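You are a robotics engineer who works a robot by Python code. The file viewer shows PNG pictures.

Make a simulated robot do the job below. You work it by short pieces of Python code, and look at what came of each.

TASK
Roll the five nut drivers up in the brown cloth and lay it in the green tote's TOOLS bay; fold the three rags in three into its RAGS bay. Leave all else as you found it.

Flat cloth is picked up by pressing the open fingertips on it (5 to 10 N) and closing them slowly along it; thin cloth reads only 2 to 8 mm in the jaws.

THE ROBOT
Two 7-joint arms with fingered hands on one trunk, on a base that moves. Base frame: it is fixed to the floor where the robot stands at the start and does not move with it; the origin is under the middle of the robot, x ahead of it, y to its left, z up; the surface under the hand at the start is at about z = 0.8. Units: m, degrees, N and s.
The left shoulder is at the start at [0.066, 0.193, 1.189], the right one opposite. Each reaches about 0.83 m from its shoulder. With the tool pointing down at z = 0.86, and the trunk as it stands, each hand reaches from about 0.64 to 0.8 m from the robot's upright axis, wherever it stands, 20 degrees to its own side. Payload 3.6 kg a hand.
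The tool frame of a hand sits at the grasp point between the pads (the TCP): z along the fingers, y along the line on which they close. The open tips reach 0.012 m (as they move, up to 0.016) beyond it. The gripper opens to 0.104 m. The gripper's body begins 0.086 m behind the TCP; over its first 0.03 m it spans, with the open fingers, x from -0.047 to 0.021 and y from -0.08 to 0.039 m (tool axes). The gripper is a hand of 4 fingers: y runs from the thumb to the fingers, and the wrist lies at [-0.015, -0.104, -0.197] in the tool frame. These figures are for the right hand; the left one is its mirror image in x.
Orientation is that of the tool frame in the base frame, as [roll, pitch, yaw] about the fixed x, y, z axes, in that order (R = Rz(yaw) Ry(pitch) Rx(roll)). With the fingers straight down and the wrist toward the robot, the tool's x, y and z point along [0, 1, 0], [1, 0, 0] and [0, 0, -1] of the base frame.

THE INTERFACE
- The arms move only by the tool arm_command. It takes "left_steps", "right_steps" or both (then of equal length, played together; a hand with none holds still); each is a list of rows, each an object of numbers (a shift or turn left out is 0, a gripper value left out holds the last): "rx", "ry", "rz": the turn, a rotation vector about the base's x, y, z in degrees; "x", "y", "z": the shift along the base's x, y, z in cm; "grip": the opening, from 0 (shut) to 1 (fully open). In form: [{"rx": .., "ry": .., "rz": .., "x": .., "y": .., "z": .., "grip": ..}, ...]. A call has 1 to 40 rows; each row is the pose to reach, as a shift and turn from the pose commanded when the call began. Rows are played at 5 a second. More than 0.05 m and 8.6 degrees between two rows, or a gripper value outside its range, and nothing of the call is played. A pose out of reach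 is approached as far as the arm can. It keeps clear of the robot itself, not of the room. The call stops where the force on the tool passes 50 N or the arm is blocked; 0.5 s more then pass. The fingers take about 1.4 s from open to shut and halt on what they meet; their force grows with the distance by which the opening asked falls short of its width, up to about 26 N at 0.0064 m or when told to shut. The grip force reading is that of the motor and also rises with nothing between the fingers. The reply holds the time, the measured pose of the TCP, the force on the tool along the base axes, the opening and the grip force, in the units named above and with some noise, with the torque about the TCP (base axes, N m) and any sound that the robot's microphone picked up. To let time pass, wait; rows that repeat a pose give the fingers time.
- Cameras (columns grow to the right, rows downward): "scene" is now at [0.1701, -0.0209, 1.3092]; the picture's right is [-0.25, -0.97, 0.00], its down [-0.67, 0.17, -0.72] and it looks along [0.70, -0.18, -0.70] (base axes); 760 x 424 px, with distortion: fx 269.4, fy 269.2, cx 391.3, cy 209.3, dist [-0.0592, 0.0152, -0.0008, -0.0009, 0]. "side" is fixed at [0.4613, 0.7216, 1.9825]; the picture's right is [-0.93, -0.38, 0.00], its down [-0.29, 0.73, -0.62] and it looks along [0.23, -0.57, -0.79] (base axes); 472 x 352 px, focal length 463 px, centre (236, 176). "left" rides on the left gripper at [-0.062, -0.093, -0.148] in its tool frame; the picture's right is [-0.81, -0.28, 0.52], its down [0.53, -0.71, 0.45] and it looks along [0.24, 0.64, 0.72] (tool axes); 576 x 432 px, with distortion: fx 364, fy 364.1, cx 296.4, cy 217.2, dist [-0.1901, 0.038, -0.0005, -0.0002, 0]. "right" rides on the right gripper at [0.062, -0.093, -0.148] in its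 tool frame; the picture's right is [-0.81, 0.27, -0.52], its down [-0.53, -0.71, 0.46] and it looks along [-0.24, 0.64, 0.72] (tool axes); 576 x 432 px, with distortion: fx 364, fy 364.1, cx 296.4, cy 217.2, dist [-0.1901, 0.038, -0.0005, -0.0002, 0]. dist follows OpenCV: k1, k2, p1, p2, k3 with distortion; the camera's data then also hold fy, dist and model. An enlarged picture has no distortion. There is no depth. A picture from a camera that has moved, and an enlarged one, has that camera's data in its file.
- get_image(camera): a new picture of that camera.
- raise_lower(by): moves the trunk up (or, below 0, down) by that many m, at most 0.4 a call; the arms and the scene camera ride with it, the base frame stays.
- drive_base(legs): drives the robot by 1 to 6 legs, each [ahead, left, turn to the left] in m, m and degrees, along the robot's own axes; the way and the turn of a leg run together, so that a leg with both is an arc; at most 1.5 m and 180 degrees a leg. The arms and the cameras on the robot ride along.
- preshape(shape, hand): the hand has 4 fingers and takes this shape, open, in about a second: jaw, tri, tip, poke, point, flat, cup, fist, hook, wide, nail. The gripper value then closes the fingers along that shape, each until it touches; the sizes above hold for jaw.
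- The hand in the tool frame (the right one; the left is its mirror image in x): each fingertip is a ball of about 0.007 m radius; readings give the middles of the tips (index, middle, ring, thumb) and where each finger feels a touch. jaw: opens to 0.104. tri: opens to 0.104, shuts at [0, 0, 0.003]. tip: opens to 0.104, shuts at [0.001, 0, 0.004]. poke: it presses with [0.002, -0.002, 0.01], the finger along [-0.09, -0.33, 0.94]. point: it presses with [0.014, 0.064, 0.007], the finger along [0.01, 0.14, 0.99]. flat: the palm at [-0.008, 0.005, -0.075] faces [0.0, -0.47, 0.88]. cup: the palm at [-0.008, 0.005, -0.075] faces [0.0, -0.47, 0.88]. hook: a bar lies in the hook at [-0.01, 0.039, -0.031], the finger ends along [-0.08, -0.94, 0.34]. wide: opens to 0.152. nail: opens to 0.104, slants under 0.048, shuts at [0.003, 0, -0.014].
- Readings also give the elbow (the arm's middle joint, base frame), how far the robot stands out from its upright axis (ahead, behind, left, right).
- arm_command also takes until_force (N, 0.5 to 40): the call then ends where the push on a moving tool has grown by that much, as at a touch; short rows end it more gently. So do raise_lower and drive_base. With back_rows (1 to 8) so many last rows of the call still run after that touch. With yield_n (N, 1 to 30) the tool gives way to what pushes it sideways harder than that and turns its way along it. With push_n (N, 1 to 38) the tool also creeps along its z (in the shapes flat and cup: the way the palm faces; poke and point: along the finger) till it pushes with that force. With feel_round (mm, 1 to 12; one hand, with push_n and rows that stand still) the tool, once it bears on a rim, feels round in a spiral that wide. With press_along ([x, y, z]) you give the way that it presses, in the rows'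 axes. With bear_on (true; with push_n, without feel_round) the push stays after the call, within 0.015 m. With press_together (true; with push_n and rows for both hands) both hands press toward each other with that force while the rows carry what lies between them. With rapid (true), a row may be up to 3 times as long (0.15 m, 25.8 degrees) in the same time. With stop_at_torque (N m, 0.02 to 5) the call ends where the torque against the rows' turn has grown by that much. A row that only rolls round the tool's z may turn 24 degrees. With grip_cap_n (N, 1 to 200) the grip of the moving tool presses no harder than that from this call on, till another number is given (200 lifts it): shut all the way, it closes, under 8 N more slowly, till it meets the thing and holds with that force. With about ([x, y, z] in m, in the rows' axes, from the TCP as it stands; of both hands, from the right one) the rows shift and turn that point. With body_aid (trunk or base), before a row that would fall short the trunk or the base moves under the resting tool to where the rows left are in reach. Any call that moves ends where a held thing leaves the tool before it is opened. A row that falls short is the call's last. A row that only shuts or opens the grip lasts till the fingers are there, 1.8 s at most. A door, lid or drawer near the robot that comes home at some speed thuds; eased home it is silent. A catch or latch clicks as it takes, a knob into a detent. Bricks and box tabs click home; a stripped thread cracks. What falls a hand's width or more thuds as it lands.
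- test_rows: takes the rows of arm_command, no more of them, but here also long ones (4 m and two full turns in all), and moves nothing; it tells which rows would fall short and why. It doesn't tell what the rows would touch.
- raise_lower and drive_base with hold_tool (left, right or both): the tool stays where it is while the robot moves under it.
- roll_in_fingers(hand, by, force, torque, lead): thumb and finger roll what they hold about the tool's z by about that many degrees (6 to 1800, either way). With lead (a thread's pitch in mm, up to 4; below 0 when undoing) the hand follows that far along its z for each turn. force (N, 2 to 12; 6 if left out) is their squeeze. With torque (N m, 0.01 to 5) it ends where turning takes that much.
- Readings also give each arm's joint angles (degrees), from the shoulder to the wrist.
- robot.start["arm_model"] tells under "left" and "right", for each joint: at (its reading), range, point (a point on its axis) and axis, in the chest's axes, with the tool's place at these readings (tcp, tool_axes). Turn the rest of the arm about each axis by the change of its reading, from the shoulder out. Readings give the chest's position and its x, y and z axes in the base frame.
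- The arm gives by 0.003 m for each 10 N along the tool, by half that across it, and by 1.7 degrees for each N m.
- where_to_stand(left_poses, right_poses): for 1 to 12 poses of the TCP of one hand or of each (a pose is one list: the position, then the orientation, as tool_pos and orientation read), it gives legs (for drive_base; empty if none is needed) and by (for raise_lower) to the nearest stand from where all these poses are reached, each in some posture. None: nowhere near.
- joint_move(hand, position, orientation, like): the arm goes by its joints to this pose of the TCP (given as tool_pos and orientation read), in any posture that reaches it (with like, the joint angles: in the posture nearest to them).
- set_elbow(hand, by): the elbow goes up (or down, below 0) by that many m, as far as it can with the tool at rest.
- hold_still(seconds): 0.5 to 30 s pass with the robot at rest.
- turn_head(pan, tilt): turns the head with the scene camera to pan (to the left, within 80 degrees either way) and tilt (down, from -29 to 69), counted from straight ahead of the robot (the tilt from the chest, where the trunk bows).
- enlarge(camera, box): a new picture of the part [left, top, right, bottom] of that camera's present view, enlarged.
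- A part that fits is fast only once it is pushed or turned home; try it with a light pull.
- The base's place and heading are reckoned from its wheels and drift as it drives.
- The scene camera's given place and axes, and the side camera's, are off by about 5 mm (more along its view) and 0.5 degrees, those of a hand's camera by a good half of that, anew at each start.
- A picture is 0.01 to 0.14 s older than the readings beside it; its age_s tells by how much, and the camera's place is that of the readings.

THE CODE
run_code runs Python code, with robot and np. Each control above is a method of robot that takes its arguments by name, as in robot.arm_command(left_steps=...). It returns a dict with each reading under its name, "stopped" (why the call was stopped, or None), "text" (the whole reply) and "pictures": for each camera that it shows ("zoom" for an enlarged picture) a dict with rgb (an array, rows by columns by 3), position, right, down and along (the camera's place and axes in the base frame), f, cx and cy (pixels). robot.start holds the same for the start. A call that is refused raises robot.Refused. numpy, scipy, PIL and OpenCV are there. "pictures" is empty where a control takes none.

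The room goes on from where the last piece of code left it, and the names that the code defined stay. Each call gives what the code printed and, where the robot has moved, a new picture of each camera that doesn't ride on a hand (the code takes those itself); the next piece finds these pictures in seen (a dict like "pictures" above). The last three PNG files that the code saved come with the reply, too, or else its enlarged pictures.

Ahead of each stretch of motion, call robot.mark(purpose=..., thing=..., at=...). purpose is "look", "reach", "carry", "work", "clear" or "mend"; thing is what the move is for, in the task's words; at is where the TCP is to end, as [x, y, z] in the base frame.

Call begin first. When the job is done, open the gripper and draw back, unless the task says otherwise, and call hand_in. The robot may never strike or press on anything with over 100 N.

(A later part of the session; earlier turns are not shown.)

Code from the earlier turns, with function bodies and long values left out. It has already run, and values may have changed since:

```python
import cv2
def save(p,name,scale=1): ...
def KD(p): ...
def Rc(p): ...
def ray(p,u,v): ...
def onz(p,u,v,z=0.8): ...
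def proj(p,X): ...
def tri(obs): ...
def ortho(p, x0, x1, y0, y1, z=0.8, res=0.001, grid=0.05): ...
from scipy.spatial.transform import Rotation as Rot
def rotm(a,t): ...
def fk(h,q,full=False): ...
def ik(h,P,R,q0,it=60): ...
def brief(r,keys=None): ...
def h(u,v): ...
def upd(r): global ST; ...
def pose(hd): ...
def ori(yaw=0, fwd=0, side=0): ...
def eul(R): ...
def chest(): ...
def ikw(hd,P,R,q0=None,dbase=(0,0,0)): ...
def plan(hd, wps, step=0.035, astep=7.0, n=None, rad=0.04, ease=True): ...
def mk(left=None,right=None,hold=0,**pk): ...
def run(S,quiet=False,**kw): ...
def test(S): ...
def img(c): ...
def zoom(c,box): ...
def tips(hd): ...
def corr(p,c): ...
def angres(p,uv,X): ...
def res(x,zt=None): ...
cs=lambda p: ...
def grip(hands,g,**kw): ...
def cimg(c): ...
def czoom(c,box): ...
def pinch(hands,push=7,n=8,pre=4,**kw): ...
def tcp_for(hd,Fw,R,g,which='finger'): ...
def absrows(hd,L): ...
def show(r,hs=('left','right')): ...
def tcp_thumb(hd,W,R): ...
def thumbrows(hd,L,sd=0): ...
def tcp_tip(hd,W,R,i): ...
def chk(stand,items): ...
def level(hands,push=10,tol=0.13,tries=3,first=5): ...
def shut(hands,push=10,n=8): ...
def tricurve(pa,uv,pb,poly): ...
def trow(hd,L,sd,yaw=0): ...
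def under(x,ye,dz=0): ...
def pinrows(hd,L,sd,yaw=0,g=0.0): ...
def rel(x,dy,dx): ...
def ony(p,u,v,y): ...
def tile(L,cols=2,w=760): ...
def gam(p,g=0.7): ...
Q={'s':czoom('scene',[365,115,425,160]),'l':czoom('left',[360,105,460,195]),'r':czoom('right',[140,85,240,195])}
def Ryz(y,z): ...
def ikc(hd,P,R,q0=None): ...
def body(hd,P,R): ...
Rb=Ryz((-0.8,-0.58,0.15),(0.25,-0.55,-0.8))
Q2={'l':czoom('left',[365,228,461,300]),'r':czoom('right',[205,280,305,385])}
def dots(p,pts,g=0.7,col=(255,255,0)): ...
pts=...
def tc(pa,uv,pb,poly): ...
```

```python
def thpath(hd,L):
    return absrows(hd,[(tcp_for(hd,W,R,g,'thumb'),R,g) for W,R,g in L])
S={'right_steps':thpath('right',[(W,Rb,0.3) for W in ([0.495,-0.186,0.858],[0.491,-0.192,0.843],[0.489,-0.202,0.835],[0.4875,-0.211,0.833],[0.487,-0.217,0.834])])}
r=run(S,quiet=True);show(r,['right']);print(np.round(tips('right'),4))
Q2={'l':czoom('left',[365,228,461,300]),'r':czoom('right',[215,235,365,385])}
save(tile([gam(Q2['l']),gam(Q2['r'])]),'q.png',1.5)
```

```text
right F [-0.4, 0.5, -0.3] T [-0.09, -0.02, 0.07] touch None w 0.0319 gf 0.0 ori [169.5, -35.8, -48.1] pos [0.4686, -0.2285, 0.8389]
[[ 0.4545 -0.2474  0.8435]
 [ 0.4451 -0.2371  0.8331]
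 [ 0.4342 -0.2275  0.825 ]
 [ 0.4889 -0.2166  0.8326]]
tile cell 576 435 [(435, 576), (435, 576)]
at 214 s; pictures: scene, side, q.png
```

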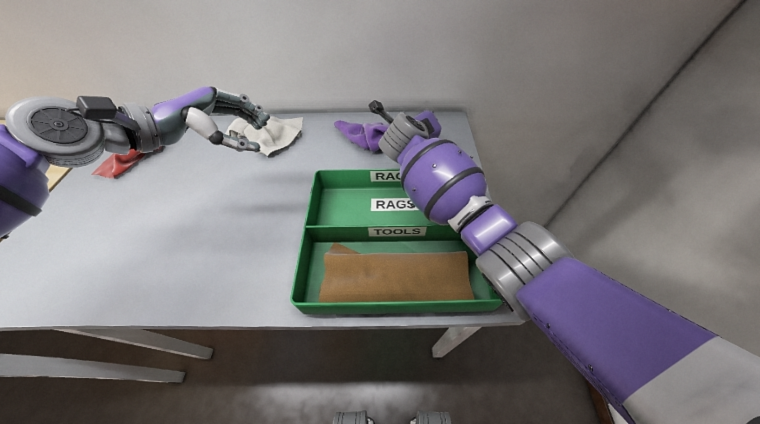

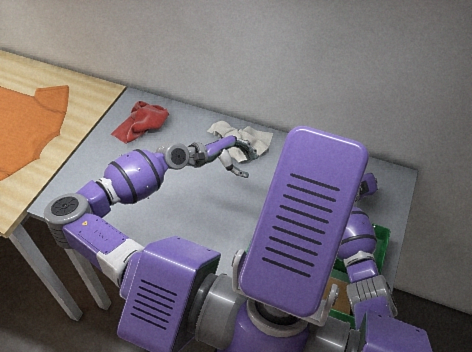

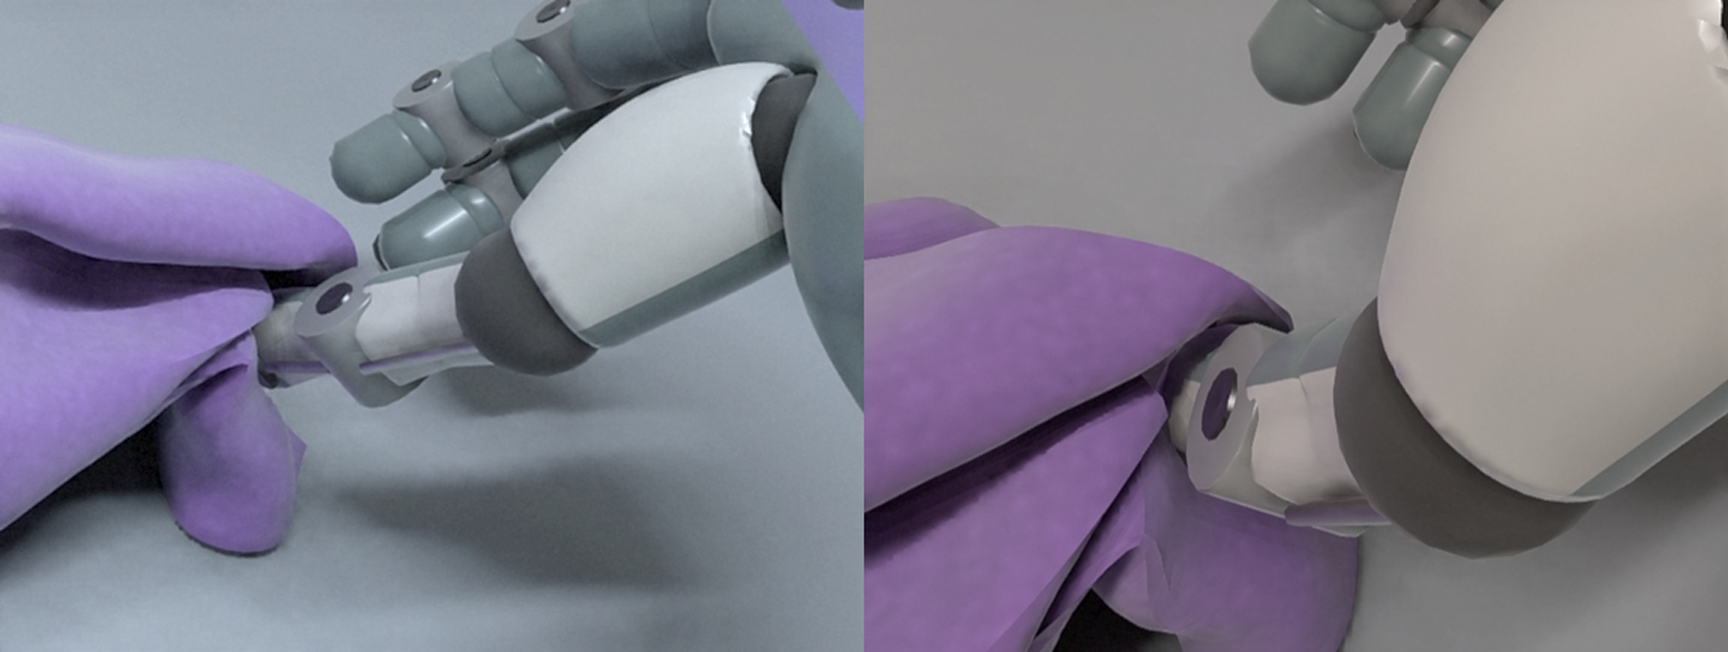

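```python
S={'right_steps':thpath('right',[([0.486,-0.219,0.837],Rb,0.22),([0.486,-0.220,0.839],Rb,0.13),([0.486,-0.220,0.840],Rb,0.05),([0.486,-0.220,0.840],Rb,0.0),([0.486,-0.220,0.840],Rb,0.0),([0.486,-0.220,0.840],Rb,0.0)])}
r=run(S,quiet=True,grip_cap_n=200);show(r,['right']);print(np.round(tips('right'),4))
Q2={'l':czoom('left',[355,218,451,290]),'r':czoom('right',[215,235,365,385])}
save(tile([gam(Q2['l']),gam(Q2['r'])]),'q.png',1.5)
```

```text
right F [-0.2, 0.4, 0.0] T [-0.04, -0.02, 0.05] touch None w 0.0 gf 9.3 ori [169.4, -35.8, -48.0] pos [0.4793, -0.2227, 0.8435]
[[ 0.4777 -0.233   0.8433]
 [ 0.472  -0.2205  0.8325]
 [ 0.465  -0.2052  0.8266]
 [ 0.4884 -0.2197  0.8378]]
tile cell 576 435 [(435, 576), (435, 576)]
at 216 s; pictures: scene, side, q.png
```

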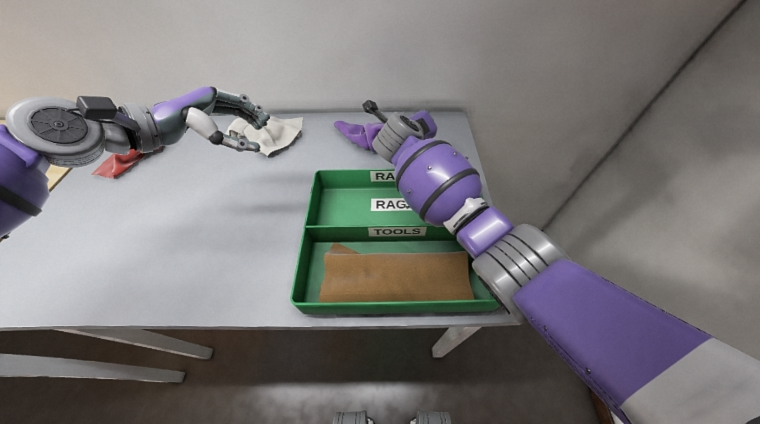

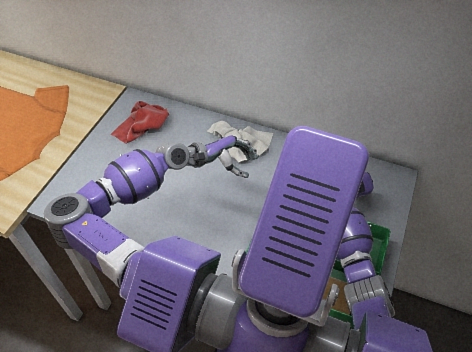

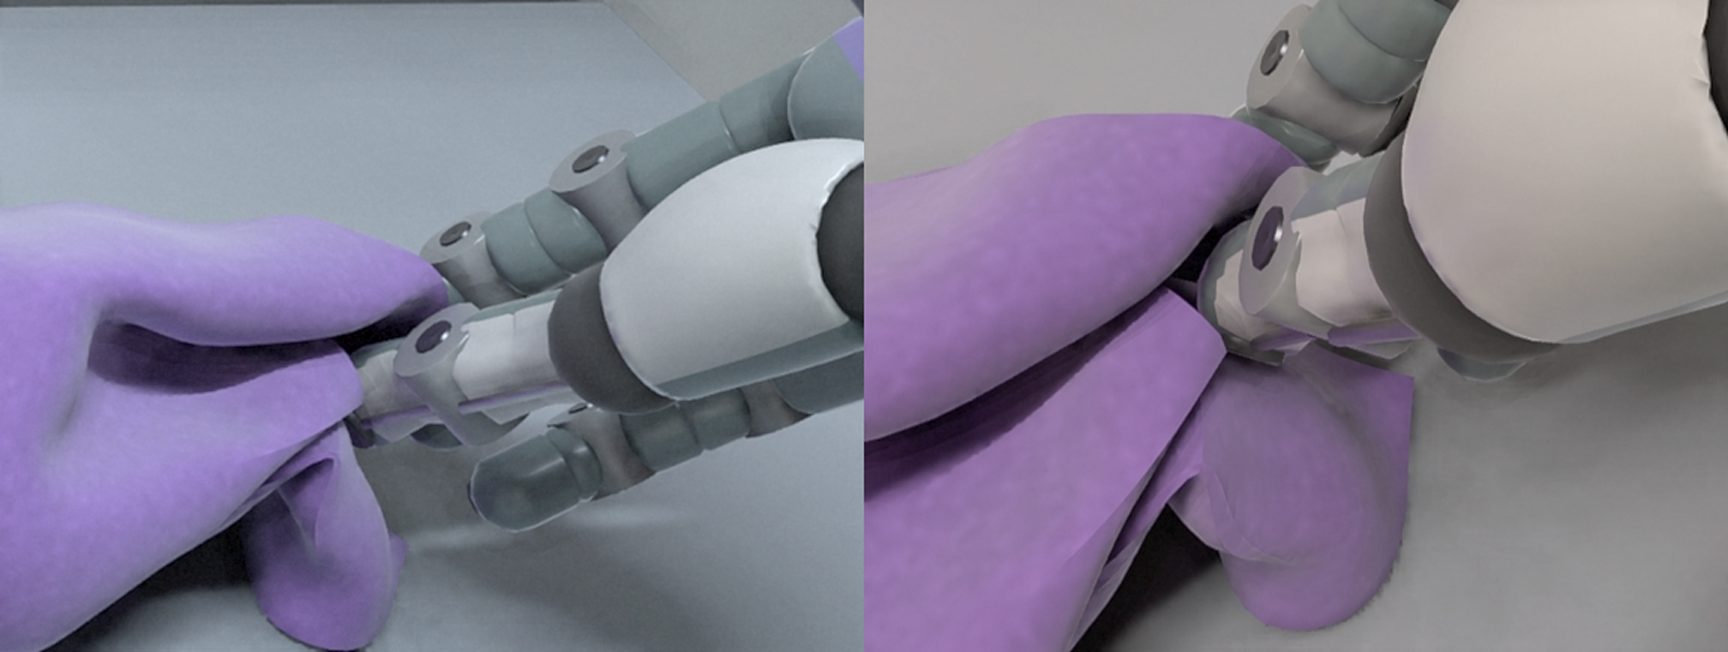

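```python
def slerp(Ra,Rb_,t): return Rot.from_rotvec(t*Rot.from_matrix(Rb_@Ra.T).as_rotvec()).as_matrix()@Ra
robot.mark(purpose='work',thing='purple rag, lift by its corner so that it hangs out',at=[0.48,-0.14,1.24])
Rh=ori(0,35,0)
S=mk(right=[([0.487,-0.225,0.88],slerp(Rb,Rh,0.05),0.0),([0.50,-0.225,0.95],slerp(Rb,Rh,0.25),0.0)],step=0.02,rad=0.02)
r=run(S,quiet=True);show(r,['right'])
save(tile([gam(czoom('left',[290,150,482,294])),gam(czoom('right',[100,200,400,425]))]),'q.png',1.5)
```

```text
right F [0.2, 0.4, -0.2] T [-0.04, 0.01, -0.01] touch None w 0.0 gf 25.6 ori [159.8, -28.4, -32.9] pos [0.4999, -0.2245, 0.9508]
tile cell 576 435 [(435, 576), (435, 576)]
at 218 s; pictures: scene, side, q.png
```

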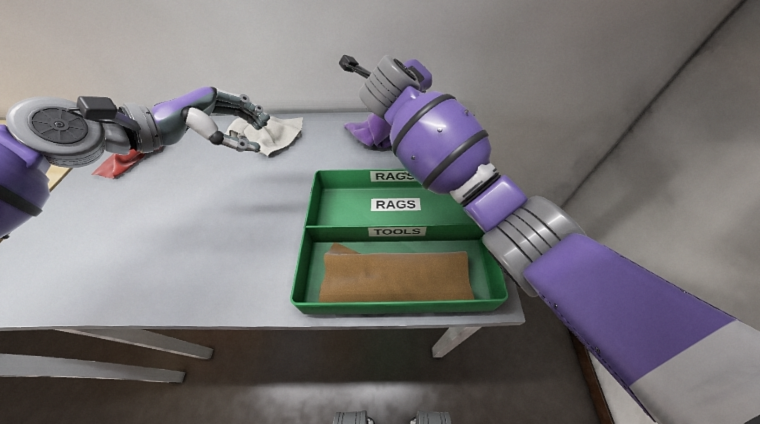

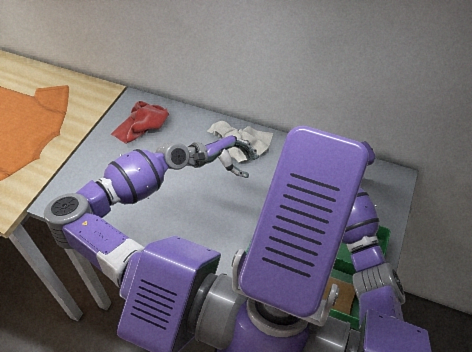

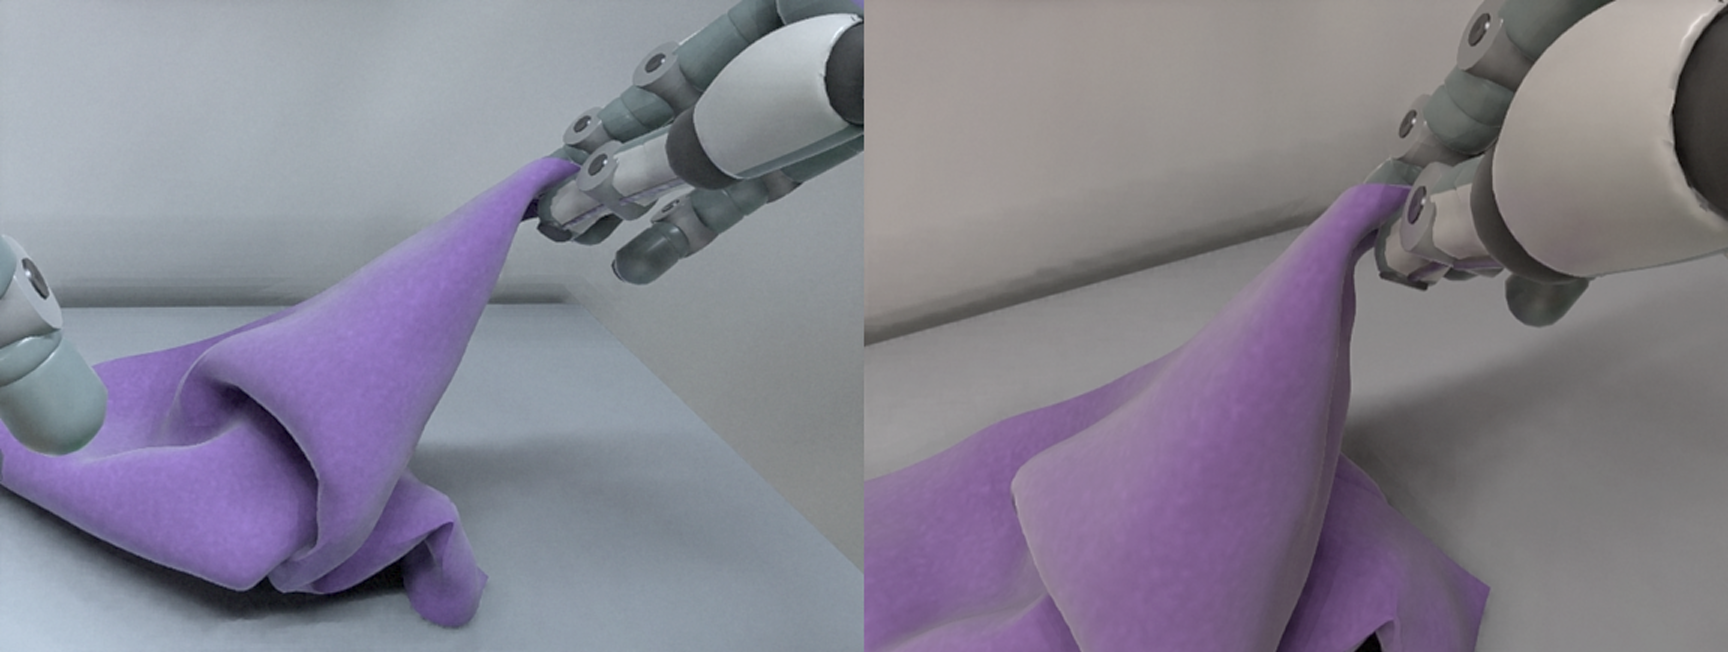

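```python
S=mk(right=[([0.51,-0.21,1.10],slerp(Rb,Rh,0.6),0.0),([0.49,-0.17,1.23],slerp(Rb,Rh,0.9),0.0),([0.48,-0.10,1.29],Rh,0.0)],step=0.03,rad=0.04)
test(S)
r=run(S);
r=upd(robot.turn_head(pan=0,tilt=8));print(r['head pan, tilt'])
ps=cimg('scene');save(ps,'s.png',2);pl=cimg('left');pr=cimg('right');save(tile([pl,pr]),'lr.png',1.5)
```

```text
every row is in reach
right fingertips at the last pose, as now bent (base frame): [[0.486, -0.107, 1.288], [0.47, -0.104, 1.287], [0.452, -0.099, 1.289], [0.479, -0.1, 1.285]]
time_s=221.8; stopped=None; right_tool_pos=[0.4798, -0.1004, 1.2896]; right_orientation=[144.9, 0.0, 0.0]; right_wrist_force=[-0.1, 0.2, -0.2]; right_gripper_width=0.0; right_grip_force=26.3; right_joint angles=[111.2, 13.6, -42.2, 104.5, 18.9, -104.4, 45.6]; right_elbow=[0.2671, 0.12, 1.18]; robot x, y, heading=[0.511, 0.4978, -89.5]; chest position=[0.5128, 0.4473, 1.1964]
  >> ["right joints allow a turn about the tool's z of: [20.0, -150.0]"]
[0.0, 7.9]
tile cell 576 432 [(432, 576), (432, 576)]
at 225 s; pictures: scene, side, s.png, lr.png
```

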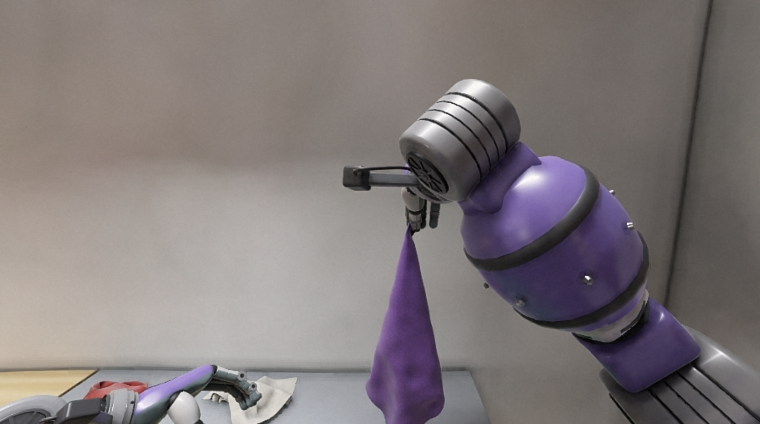

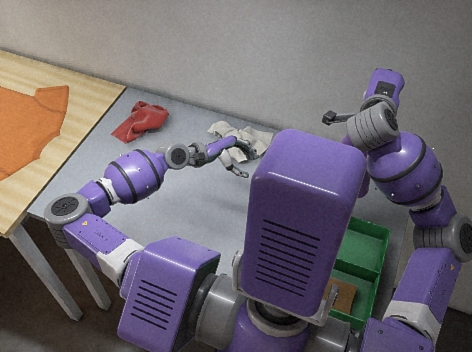

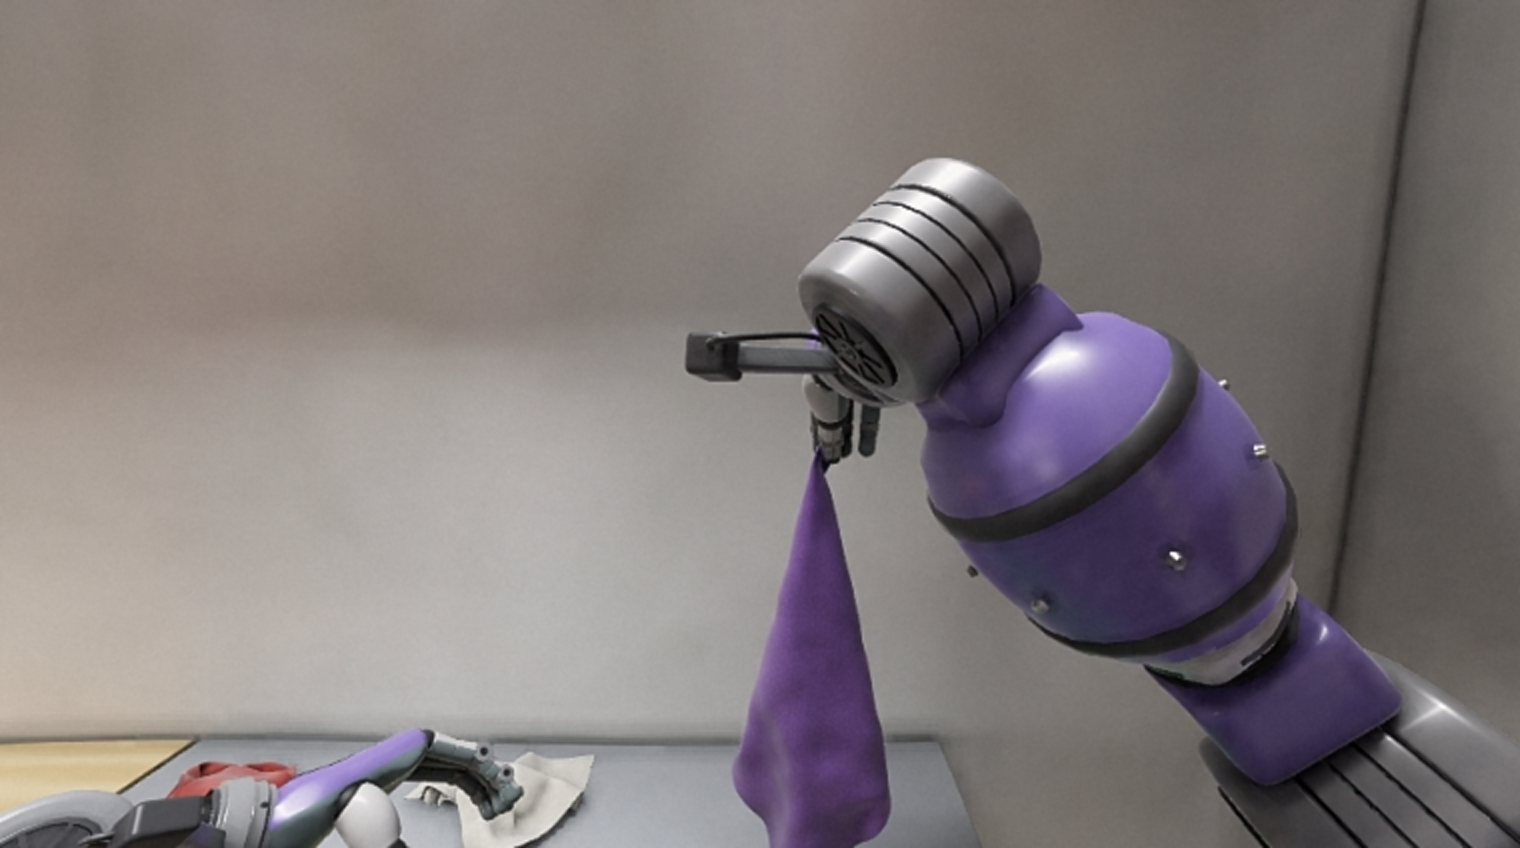

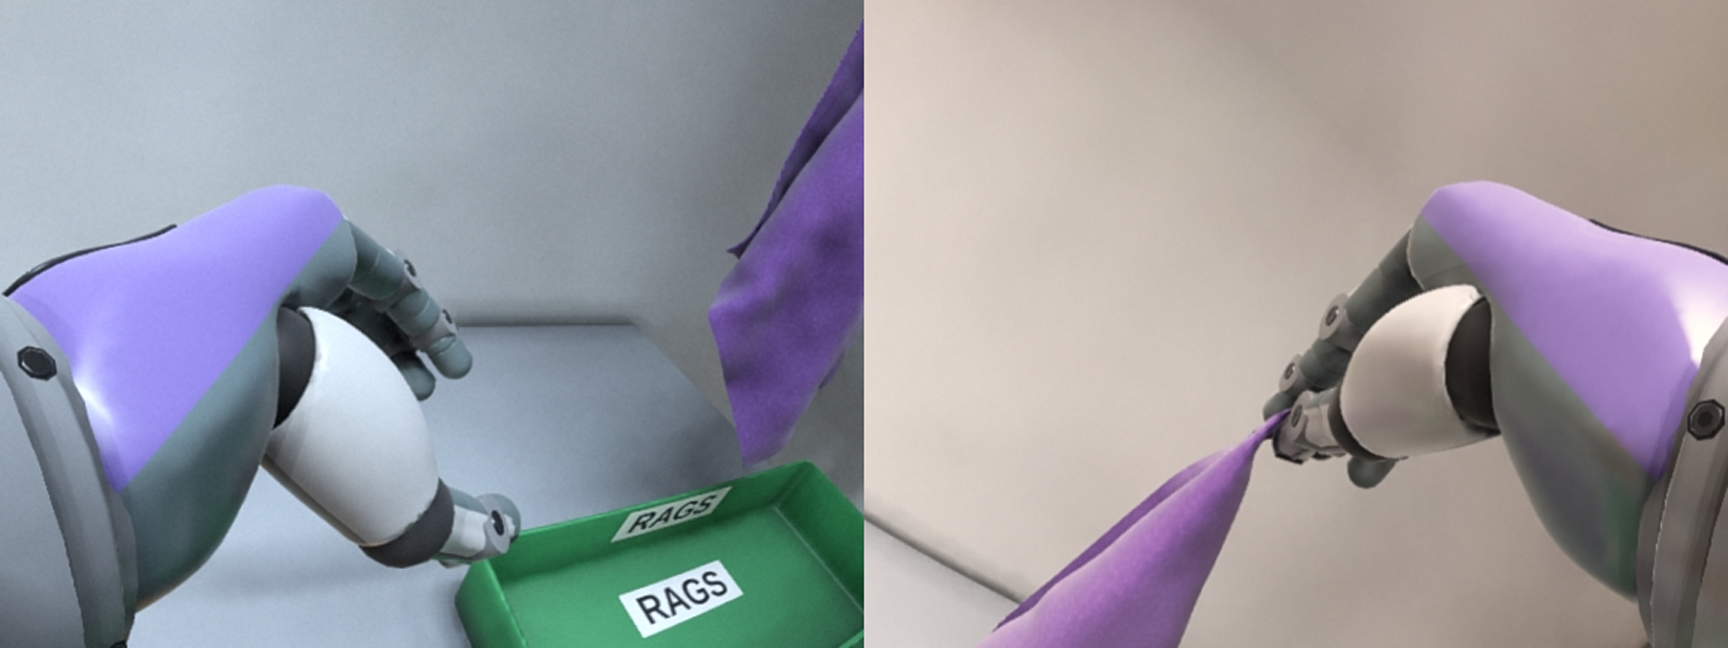

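```python
robot.mark(purpose='look',thing='hanging purple rag',at=[0.48,-0.10,1.29])
r=upd(robot.turn_head(pan=0,tilt=36))
ps=cimg('scene');save(ps,'s.png',2)
H={'s':czoom('scene',[290,85,530,350]),'l':czoom('left',[400,0,576,330]),'l2':czoom('left',[450,120,560,230]),'r':czoom('right',[0,240,300,432])}
save(tile([gam(H[k],0.6) for k in ('s','l','l2','r')]),'h.png',1.2)
```

```text
tile cell 760 435 [(422, 760), (435, 576), (435, 576), (435, 576)]
at 228 s; pictures: scene, side, s.png, h.png
```

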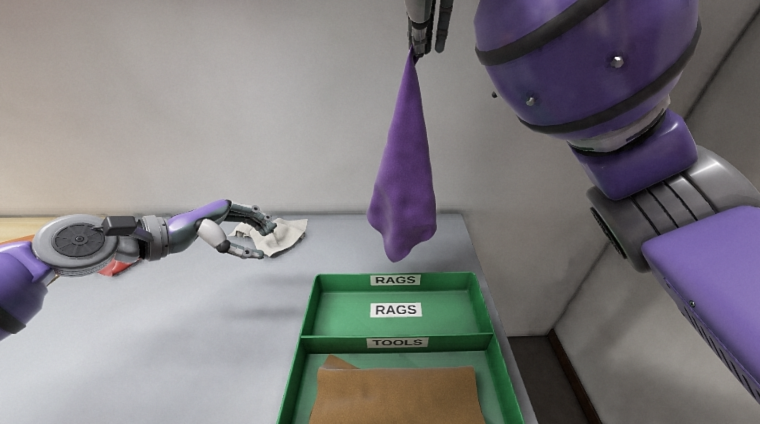

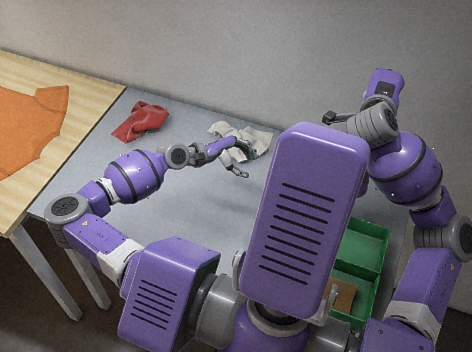

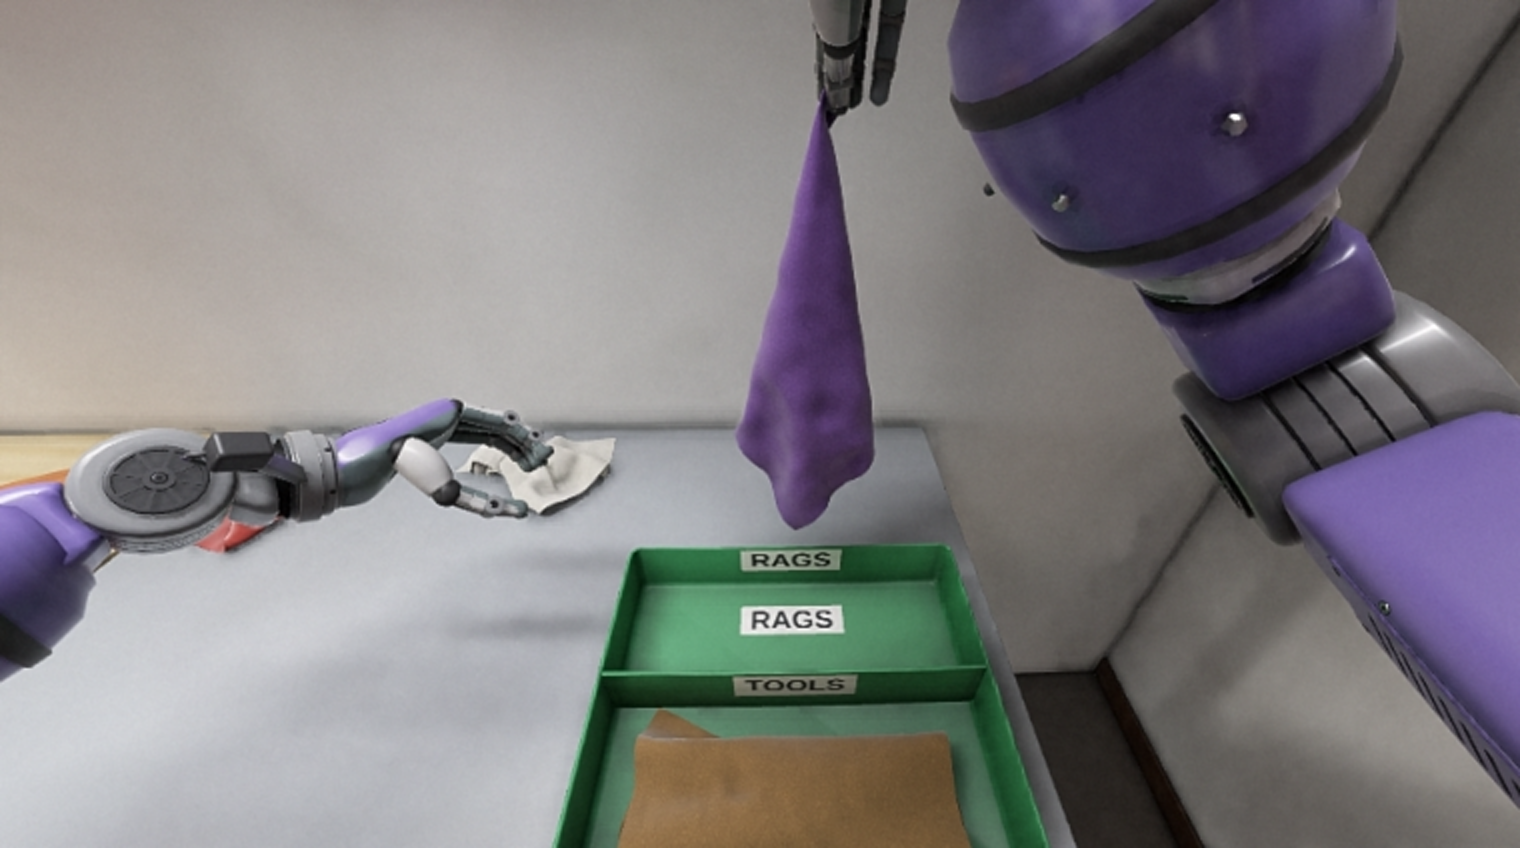

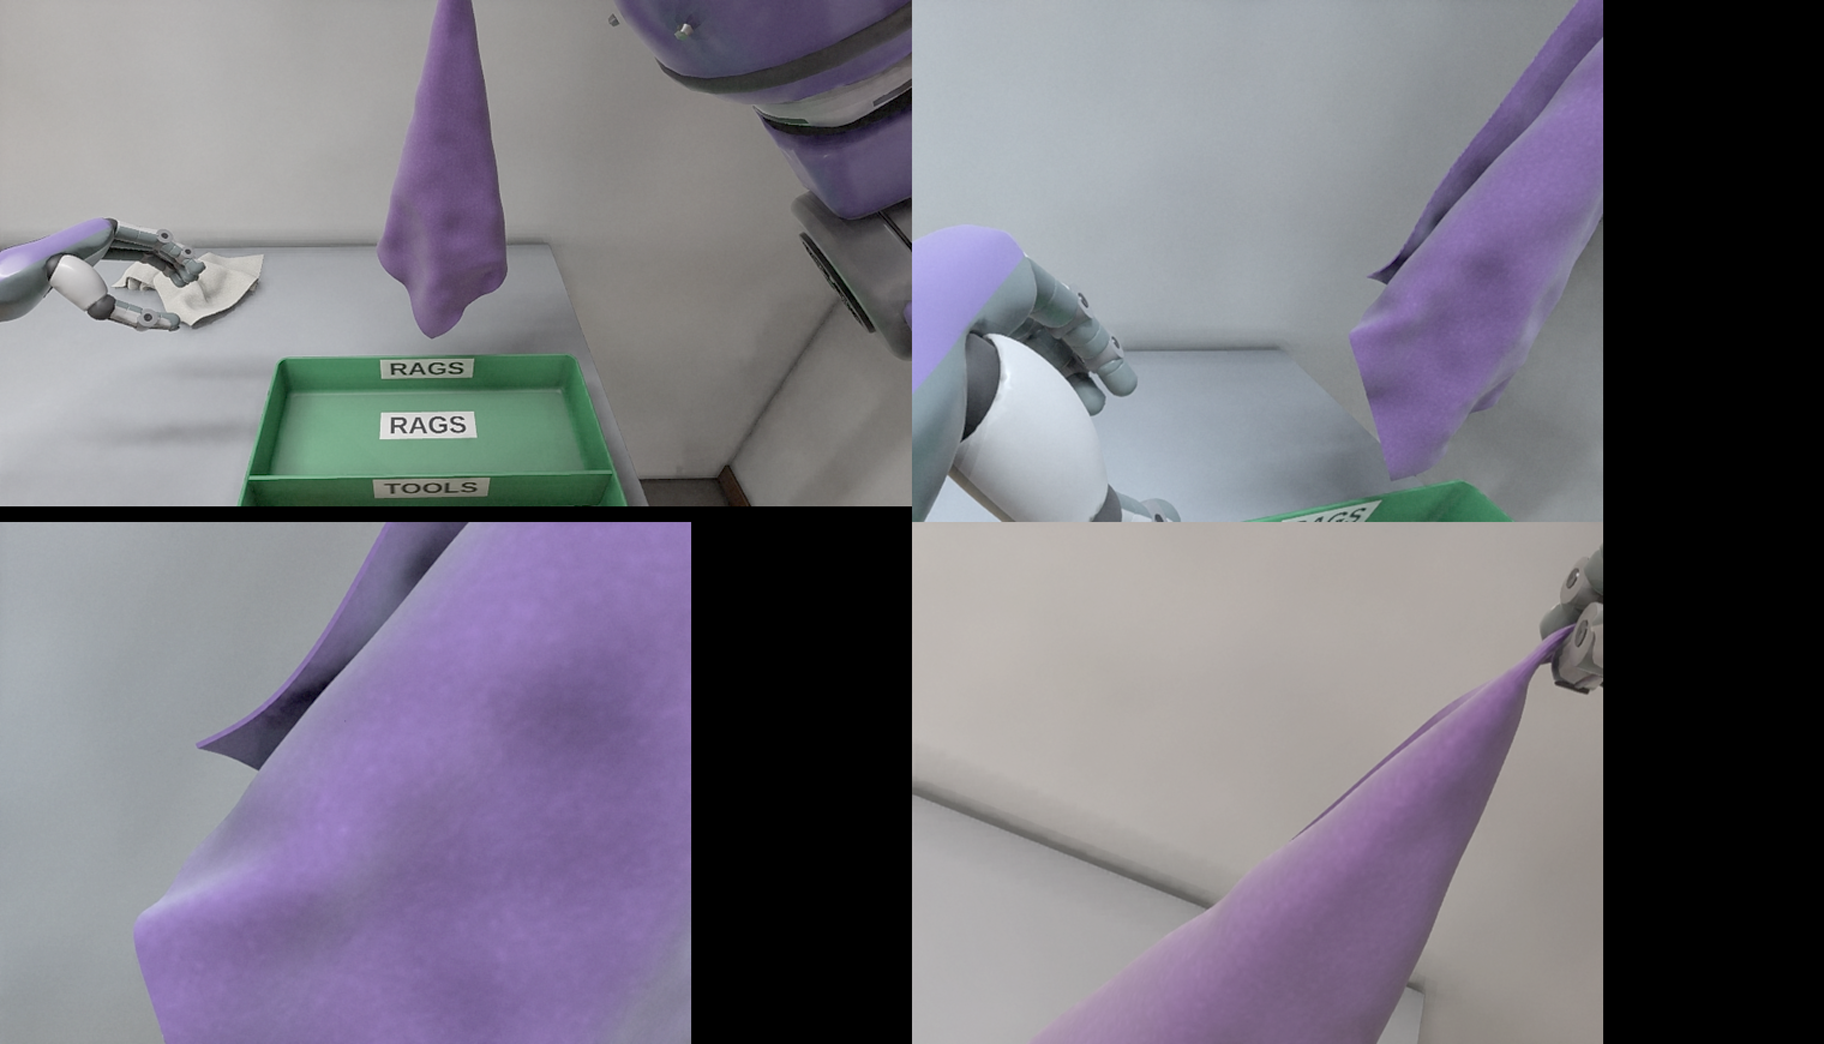

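```python
A=pose('right')[0]+pose('right')[1]@np.array([0.003,0,0.004]);print('pinch',A)
X,e=tri([(ps,796/2,529/2),(H['l'],400,400)]);print('low',X,e,np.linalg.norm(X-A))
X2,e=tri([(ps,737/2,437/2),(H['l'],(1350-912)/1.2,337/1.2)]);print('left sil',X2,e,np.linalg.norm(X2-A))
o=np.array(H['l2']['position']);d=ray(H['l2'],197/1.2,(745-522)/1.2)
for t in np.arange(0.30,0.52,0.02):
    Y=o+t*d;print(round(t,2),np.round(Y,3),round(np.linalg.norm(Y-A),3),np.round(proj(ps,Y)*2))
```

```text
pinch [ 0.4828 -0.103   1.2863]
low [ 0.5033 -0.0604  0.9149] [0.0001, 0.0001] 0.3744484962422938
left sil [ 0.5616 -0.1055  1.0019] [0.0038, 0.0038] 0.2951087921026444
0.3 [ 0.588 -0.101  1.05 ] 0.259 [[705. 395.]]
0.32 [ 0.573 -0.112  1.045] 0.257 [[723. 392.]]
0.34 [ 0.557 -0.124  1.04 ] 0.258 [[741. 390.]]
0.36 [ 0.542 -0.136  1.036] 0.259 [[757. 387.]]
0.38 [ 0.526 -0.147  1.031] 0.263 [[774. 385.]]
0.4 [ 0.51  -0.159  1.026] 0.268 [[789. 383.]]
0.42 [ 0.495 -0.17   1.021] 0.274 [[804. 381.]]
0.44 [ 0.479 -0.182  1.016] 0.281 [[818. 379.]]
0.46 [ 0.464 -0.194  1.012] 0.29 [[831. 377.]]
0.48 [ 0.448 -0.205  1.007] 0.3 [[844. 375.]]
0.5 [ 0.433 -0.217  1.002] 0.31 [[856. 374.]]
0.52 [ 0.417 -0.229  0.997] 0.322 [[868. 372.]]
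at 228 s; pictures: none, as the robot has not moved
```

```python
for yw,f in ((60,35),(75,35),(90,35)):
    print(yw,f,*ikc('right',np.array([0.47,-0.02,1.29]),ori(yw,f,0)))
robot.mark(purpose='work',thing='purple rag, turn its side corner toward the left hand',at=[0.47,-0.02,1.29])
S=mk(right=[([0.47,-0.02,1.29],ori(70,35,0),0.0)],step=0.02,astep=5.5,rad=0.03,hold=3)
test(S);r=run(S)
ps=cimg('scene');save(ps,'s.png',2)
pl=cimg('left');pr=cimg('right');save(tile([gam(pl),gam(pr)]),'lr.png',1.5)
```

```text
60 35 [ 99.  26. -18. 104.  80. -84.   1.] 0.0 [0.195 0.147 1.131]
75 35 [102.  24. -17.  91.  94. -86. -15.] 0.0 [0.205 0.141 1.14 ]
90 35 [106.  20. -18.  76. 105. -94. -30.] 0.0 [0.224 0.131 1.16 ]
every row is in reach
right fingertips at the last pose, as now bent (base frame): [[0.479, -0.015, 1.289], [0.473, -0.031, 1.288], [0.46, -0.045, 1.289], [0.47, -0.02, 1.286]]
time_s=231.3; stopped=None; right_tool_pos=[0.4708, -0.0196, 1.2901]; right_orientation=[144.8, 0.0, 70.1]; right_wrist_force=[0.1, 0.4, -0.1]; right_gripper_width=0.0; right_grip_force=25.5; right_joint angles=[99.5, 22.4, -14.7, 95.9, 87.8, -86.9, -9.7]; right_elbow=[0.21, 0.141, 1.131]; robot x, y, heading=[0.511, 0.4978, -89.5]; chest position=[0.5127, 0.4476, 1.1977]
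  >> ["right joints allow a turn about the tool's z of: [210.0, -90.0]"]
tile cell 576 432 [(432, 576), (432, 576)]
at 232 s; pictures: scene, side, s.png, lr.png
```

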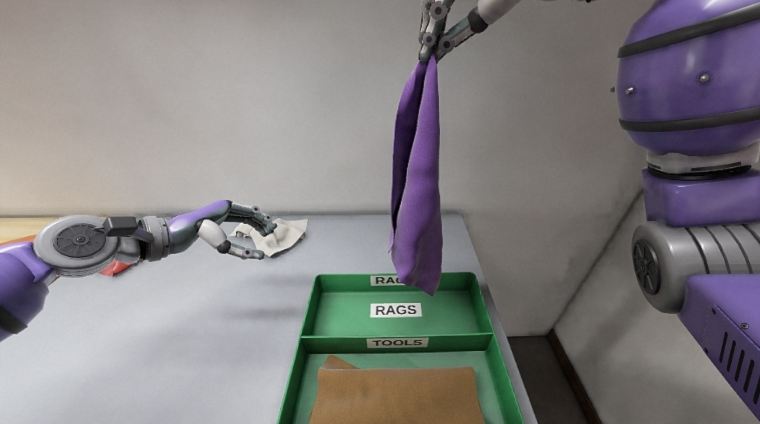

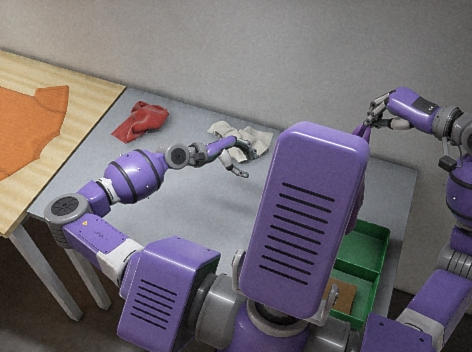

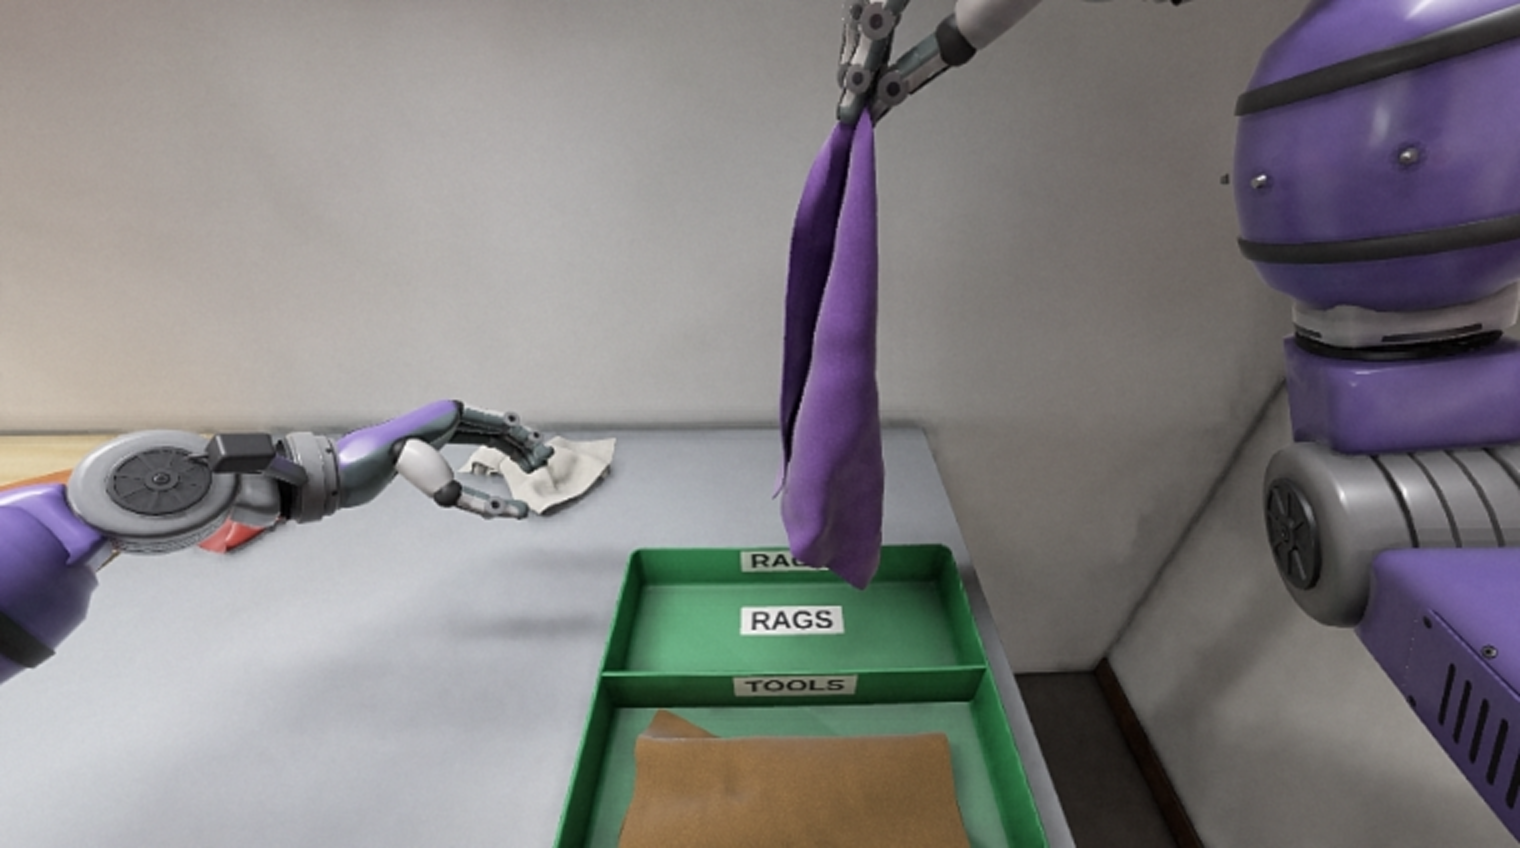

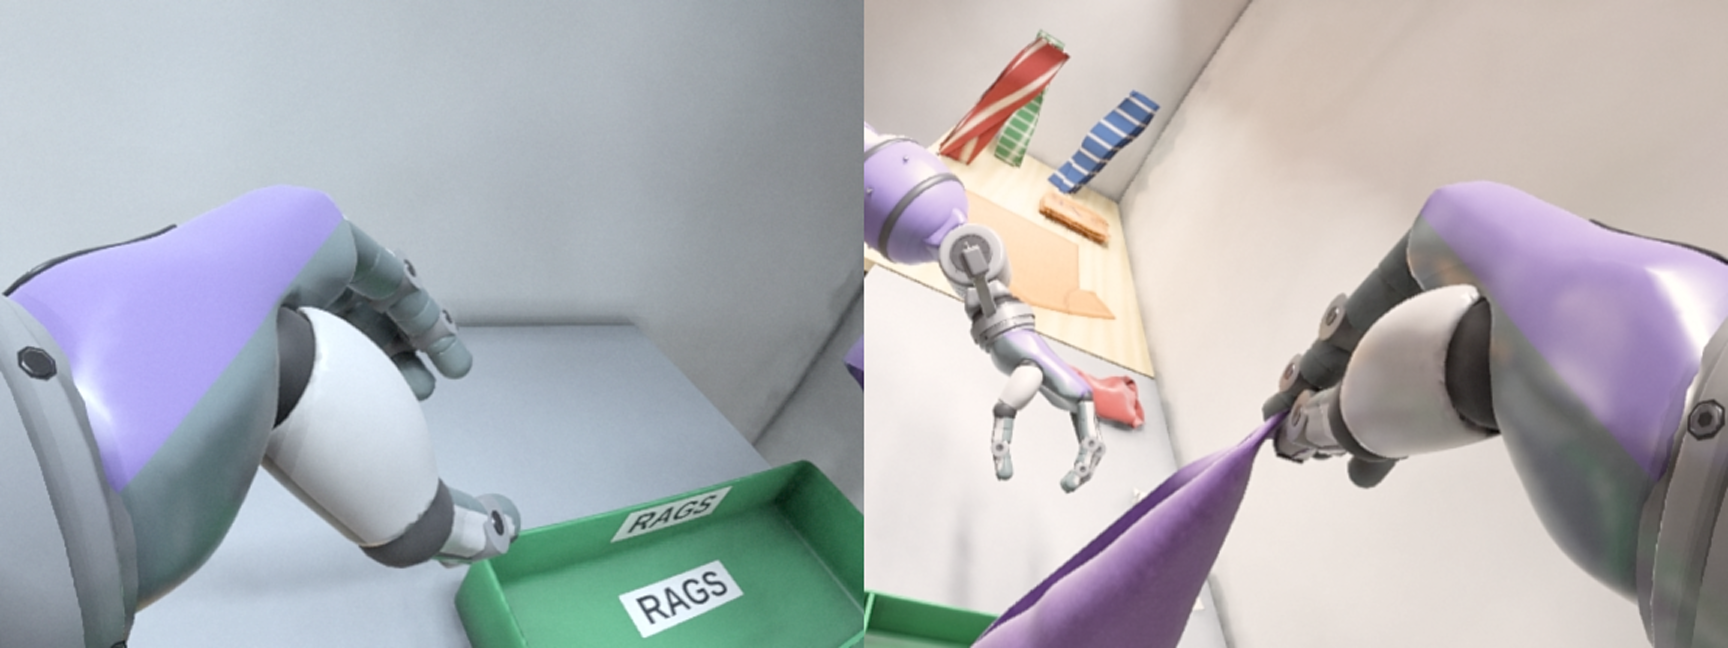

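```python
def moved(p,P0,R0,P1,R1):
    D=R1@R0.T;q=dict(p);q['position']=P1+D@(np.array(p['position'])-P0)
    for k in ('right','down','along'):q[k]=D@np.array(p[k])
    return q
P1,R1=pose('right');P0_=np.array([0.4798,-0.1004,1.2896]);R0_=Rot.from_euler('xyz',[144.9,0,0],degrees=True).as_matrix()
l2=moved(H['l2'],P0_,R0_,P1,R1)
zs=czoom('scene',[355,195,465,305]);save(gam(zs,0.6),'z.png',1.5)
X,e=tri([(ps,772/2,497/2),(l2,197/1.2,(745-522)/1.2)]);A=P1+R1@np.array([0.003,0,0.004]);print(X,e,np.linalg.norm(X-A))
```

```text
[0.5259 0.0175 1.0348] [0.0021, 0.0021] 0.2596788540317536
at 236 s; pictures: z.png
```

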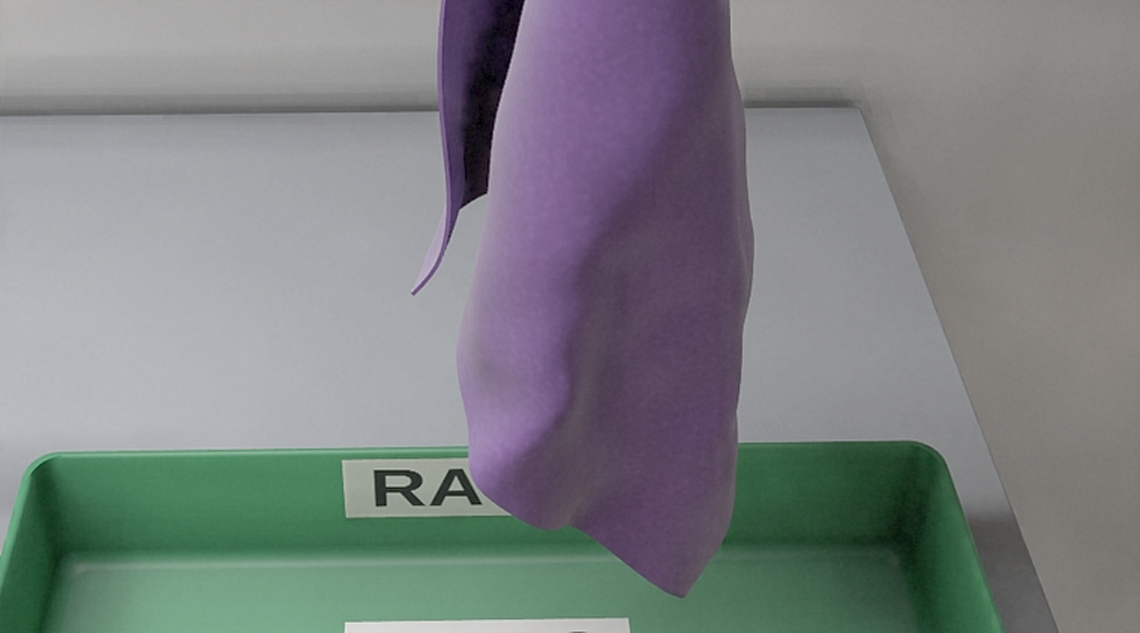

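```python
robot.mark(purpose='reach',thing='purple rag, its second corner',at=[0.575,-0.09,1.05])
PRn=np.array([0.51,-0.10,1.29]);RRn=ori(55,35,0)
D=RRn@R1.T;C=PRn+D@(X-P1);print('C',C)
RL=Ryz((0.64,-0.77,0),(-0.745,-0.62,-0.25))
ed=D@np.array([0,1,0.]);nn=D@np.array([1,0,0.])
Tf=C-0.015*ed-0.014*nn+np.array([0,0,0.015])
Tp=Tf+0.055*ed+0.012*nn
PLp=tcp_for('left',Tp,RL,0.4,'thumb');print(Tf,Tp,PLp)
print(ikc('right',PRn,RRn),ikc('left',PLp,RL),body('left',PLp,RL))
S=mk(right=[(PRn,RRn,0.0)],left=[(PLp+np.array([0.05,0.01,-0.005]),slerp(pose('left')[1],RL,0.8),0.4),(PLp,RL,0.4)],step=0.02,astep=5,rad=0.03,hold=2)
test(S)
```

```text
C [ 0.5721 -0.0781  1.0346]
[ 0.5547 -0.0889  1.0496] [ 0.5806 -0.0389  1.0496] [ 0.6006 -0.0584  1.0504]
(array([104.,  17., -23.,  88.,  70., -78.,  -4.]), np.float64(0.0), array([0.241, 0.128, 1.15 ])) (array([ 45.,  33., -27., 131.,   1., -58., 118.]), np.float64(0.0003), array([0.863, 0.322, 0.941])) {'wrist': array([0.684, 0.146, 1.085]), 'cam': array([0.639, 0.095, 1.147])}
every row is in reach
left fingertips at the last pose, as now bent (base frame): [[0.616, -0.085, 1.055], [0.619, -0.082, 1.039], [0.626, -0.079, 1.023], [0.579, -0.037, 1.05]]
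right fingertips at the last pose, as now bent (base frame): [[0.519, -0.098, 1.289], [0.509, -0.111, 1.288], [0.493, -0.122, 1.289], [0.51, -0.101, 1.287]]
at 236 s; pictures: scene, side
```

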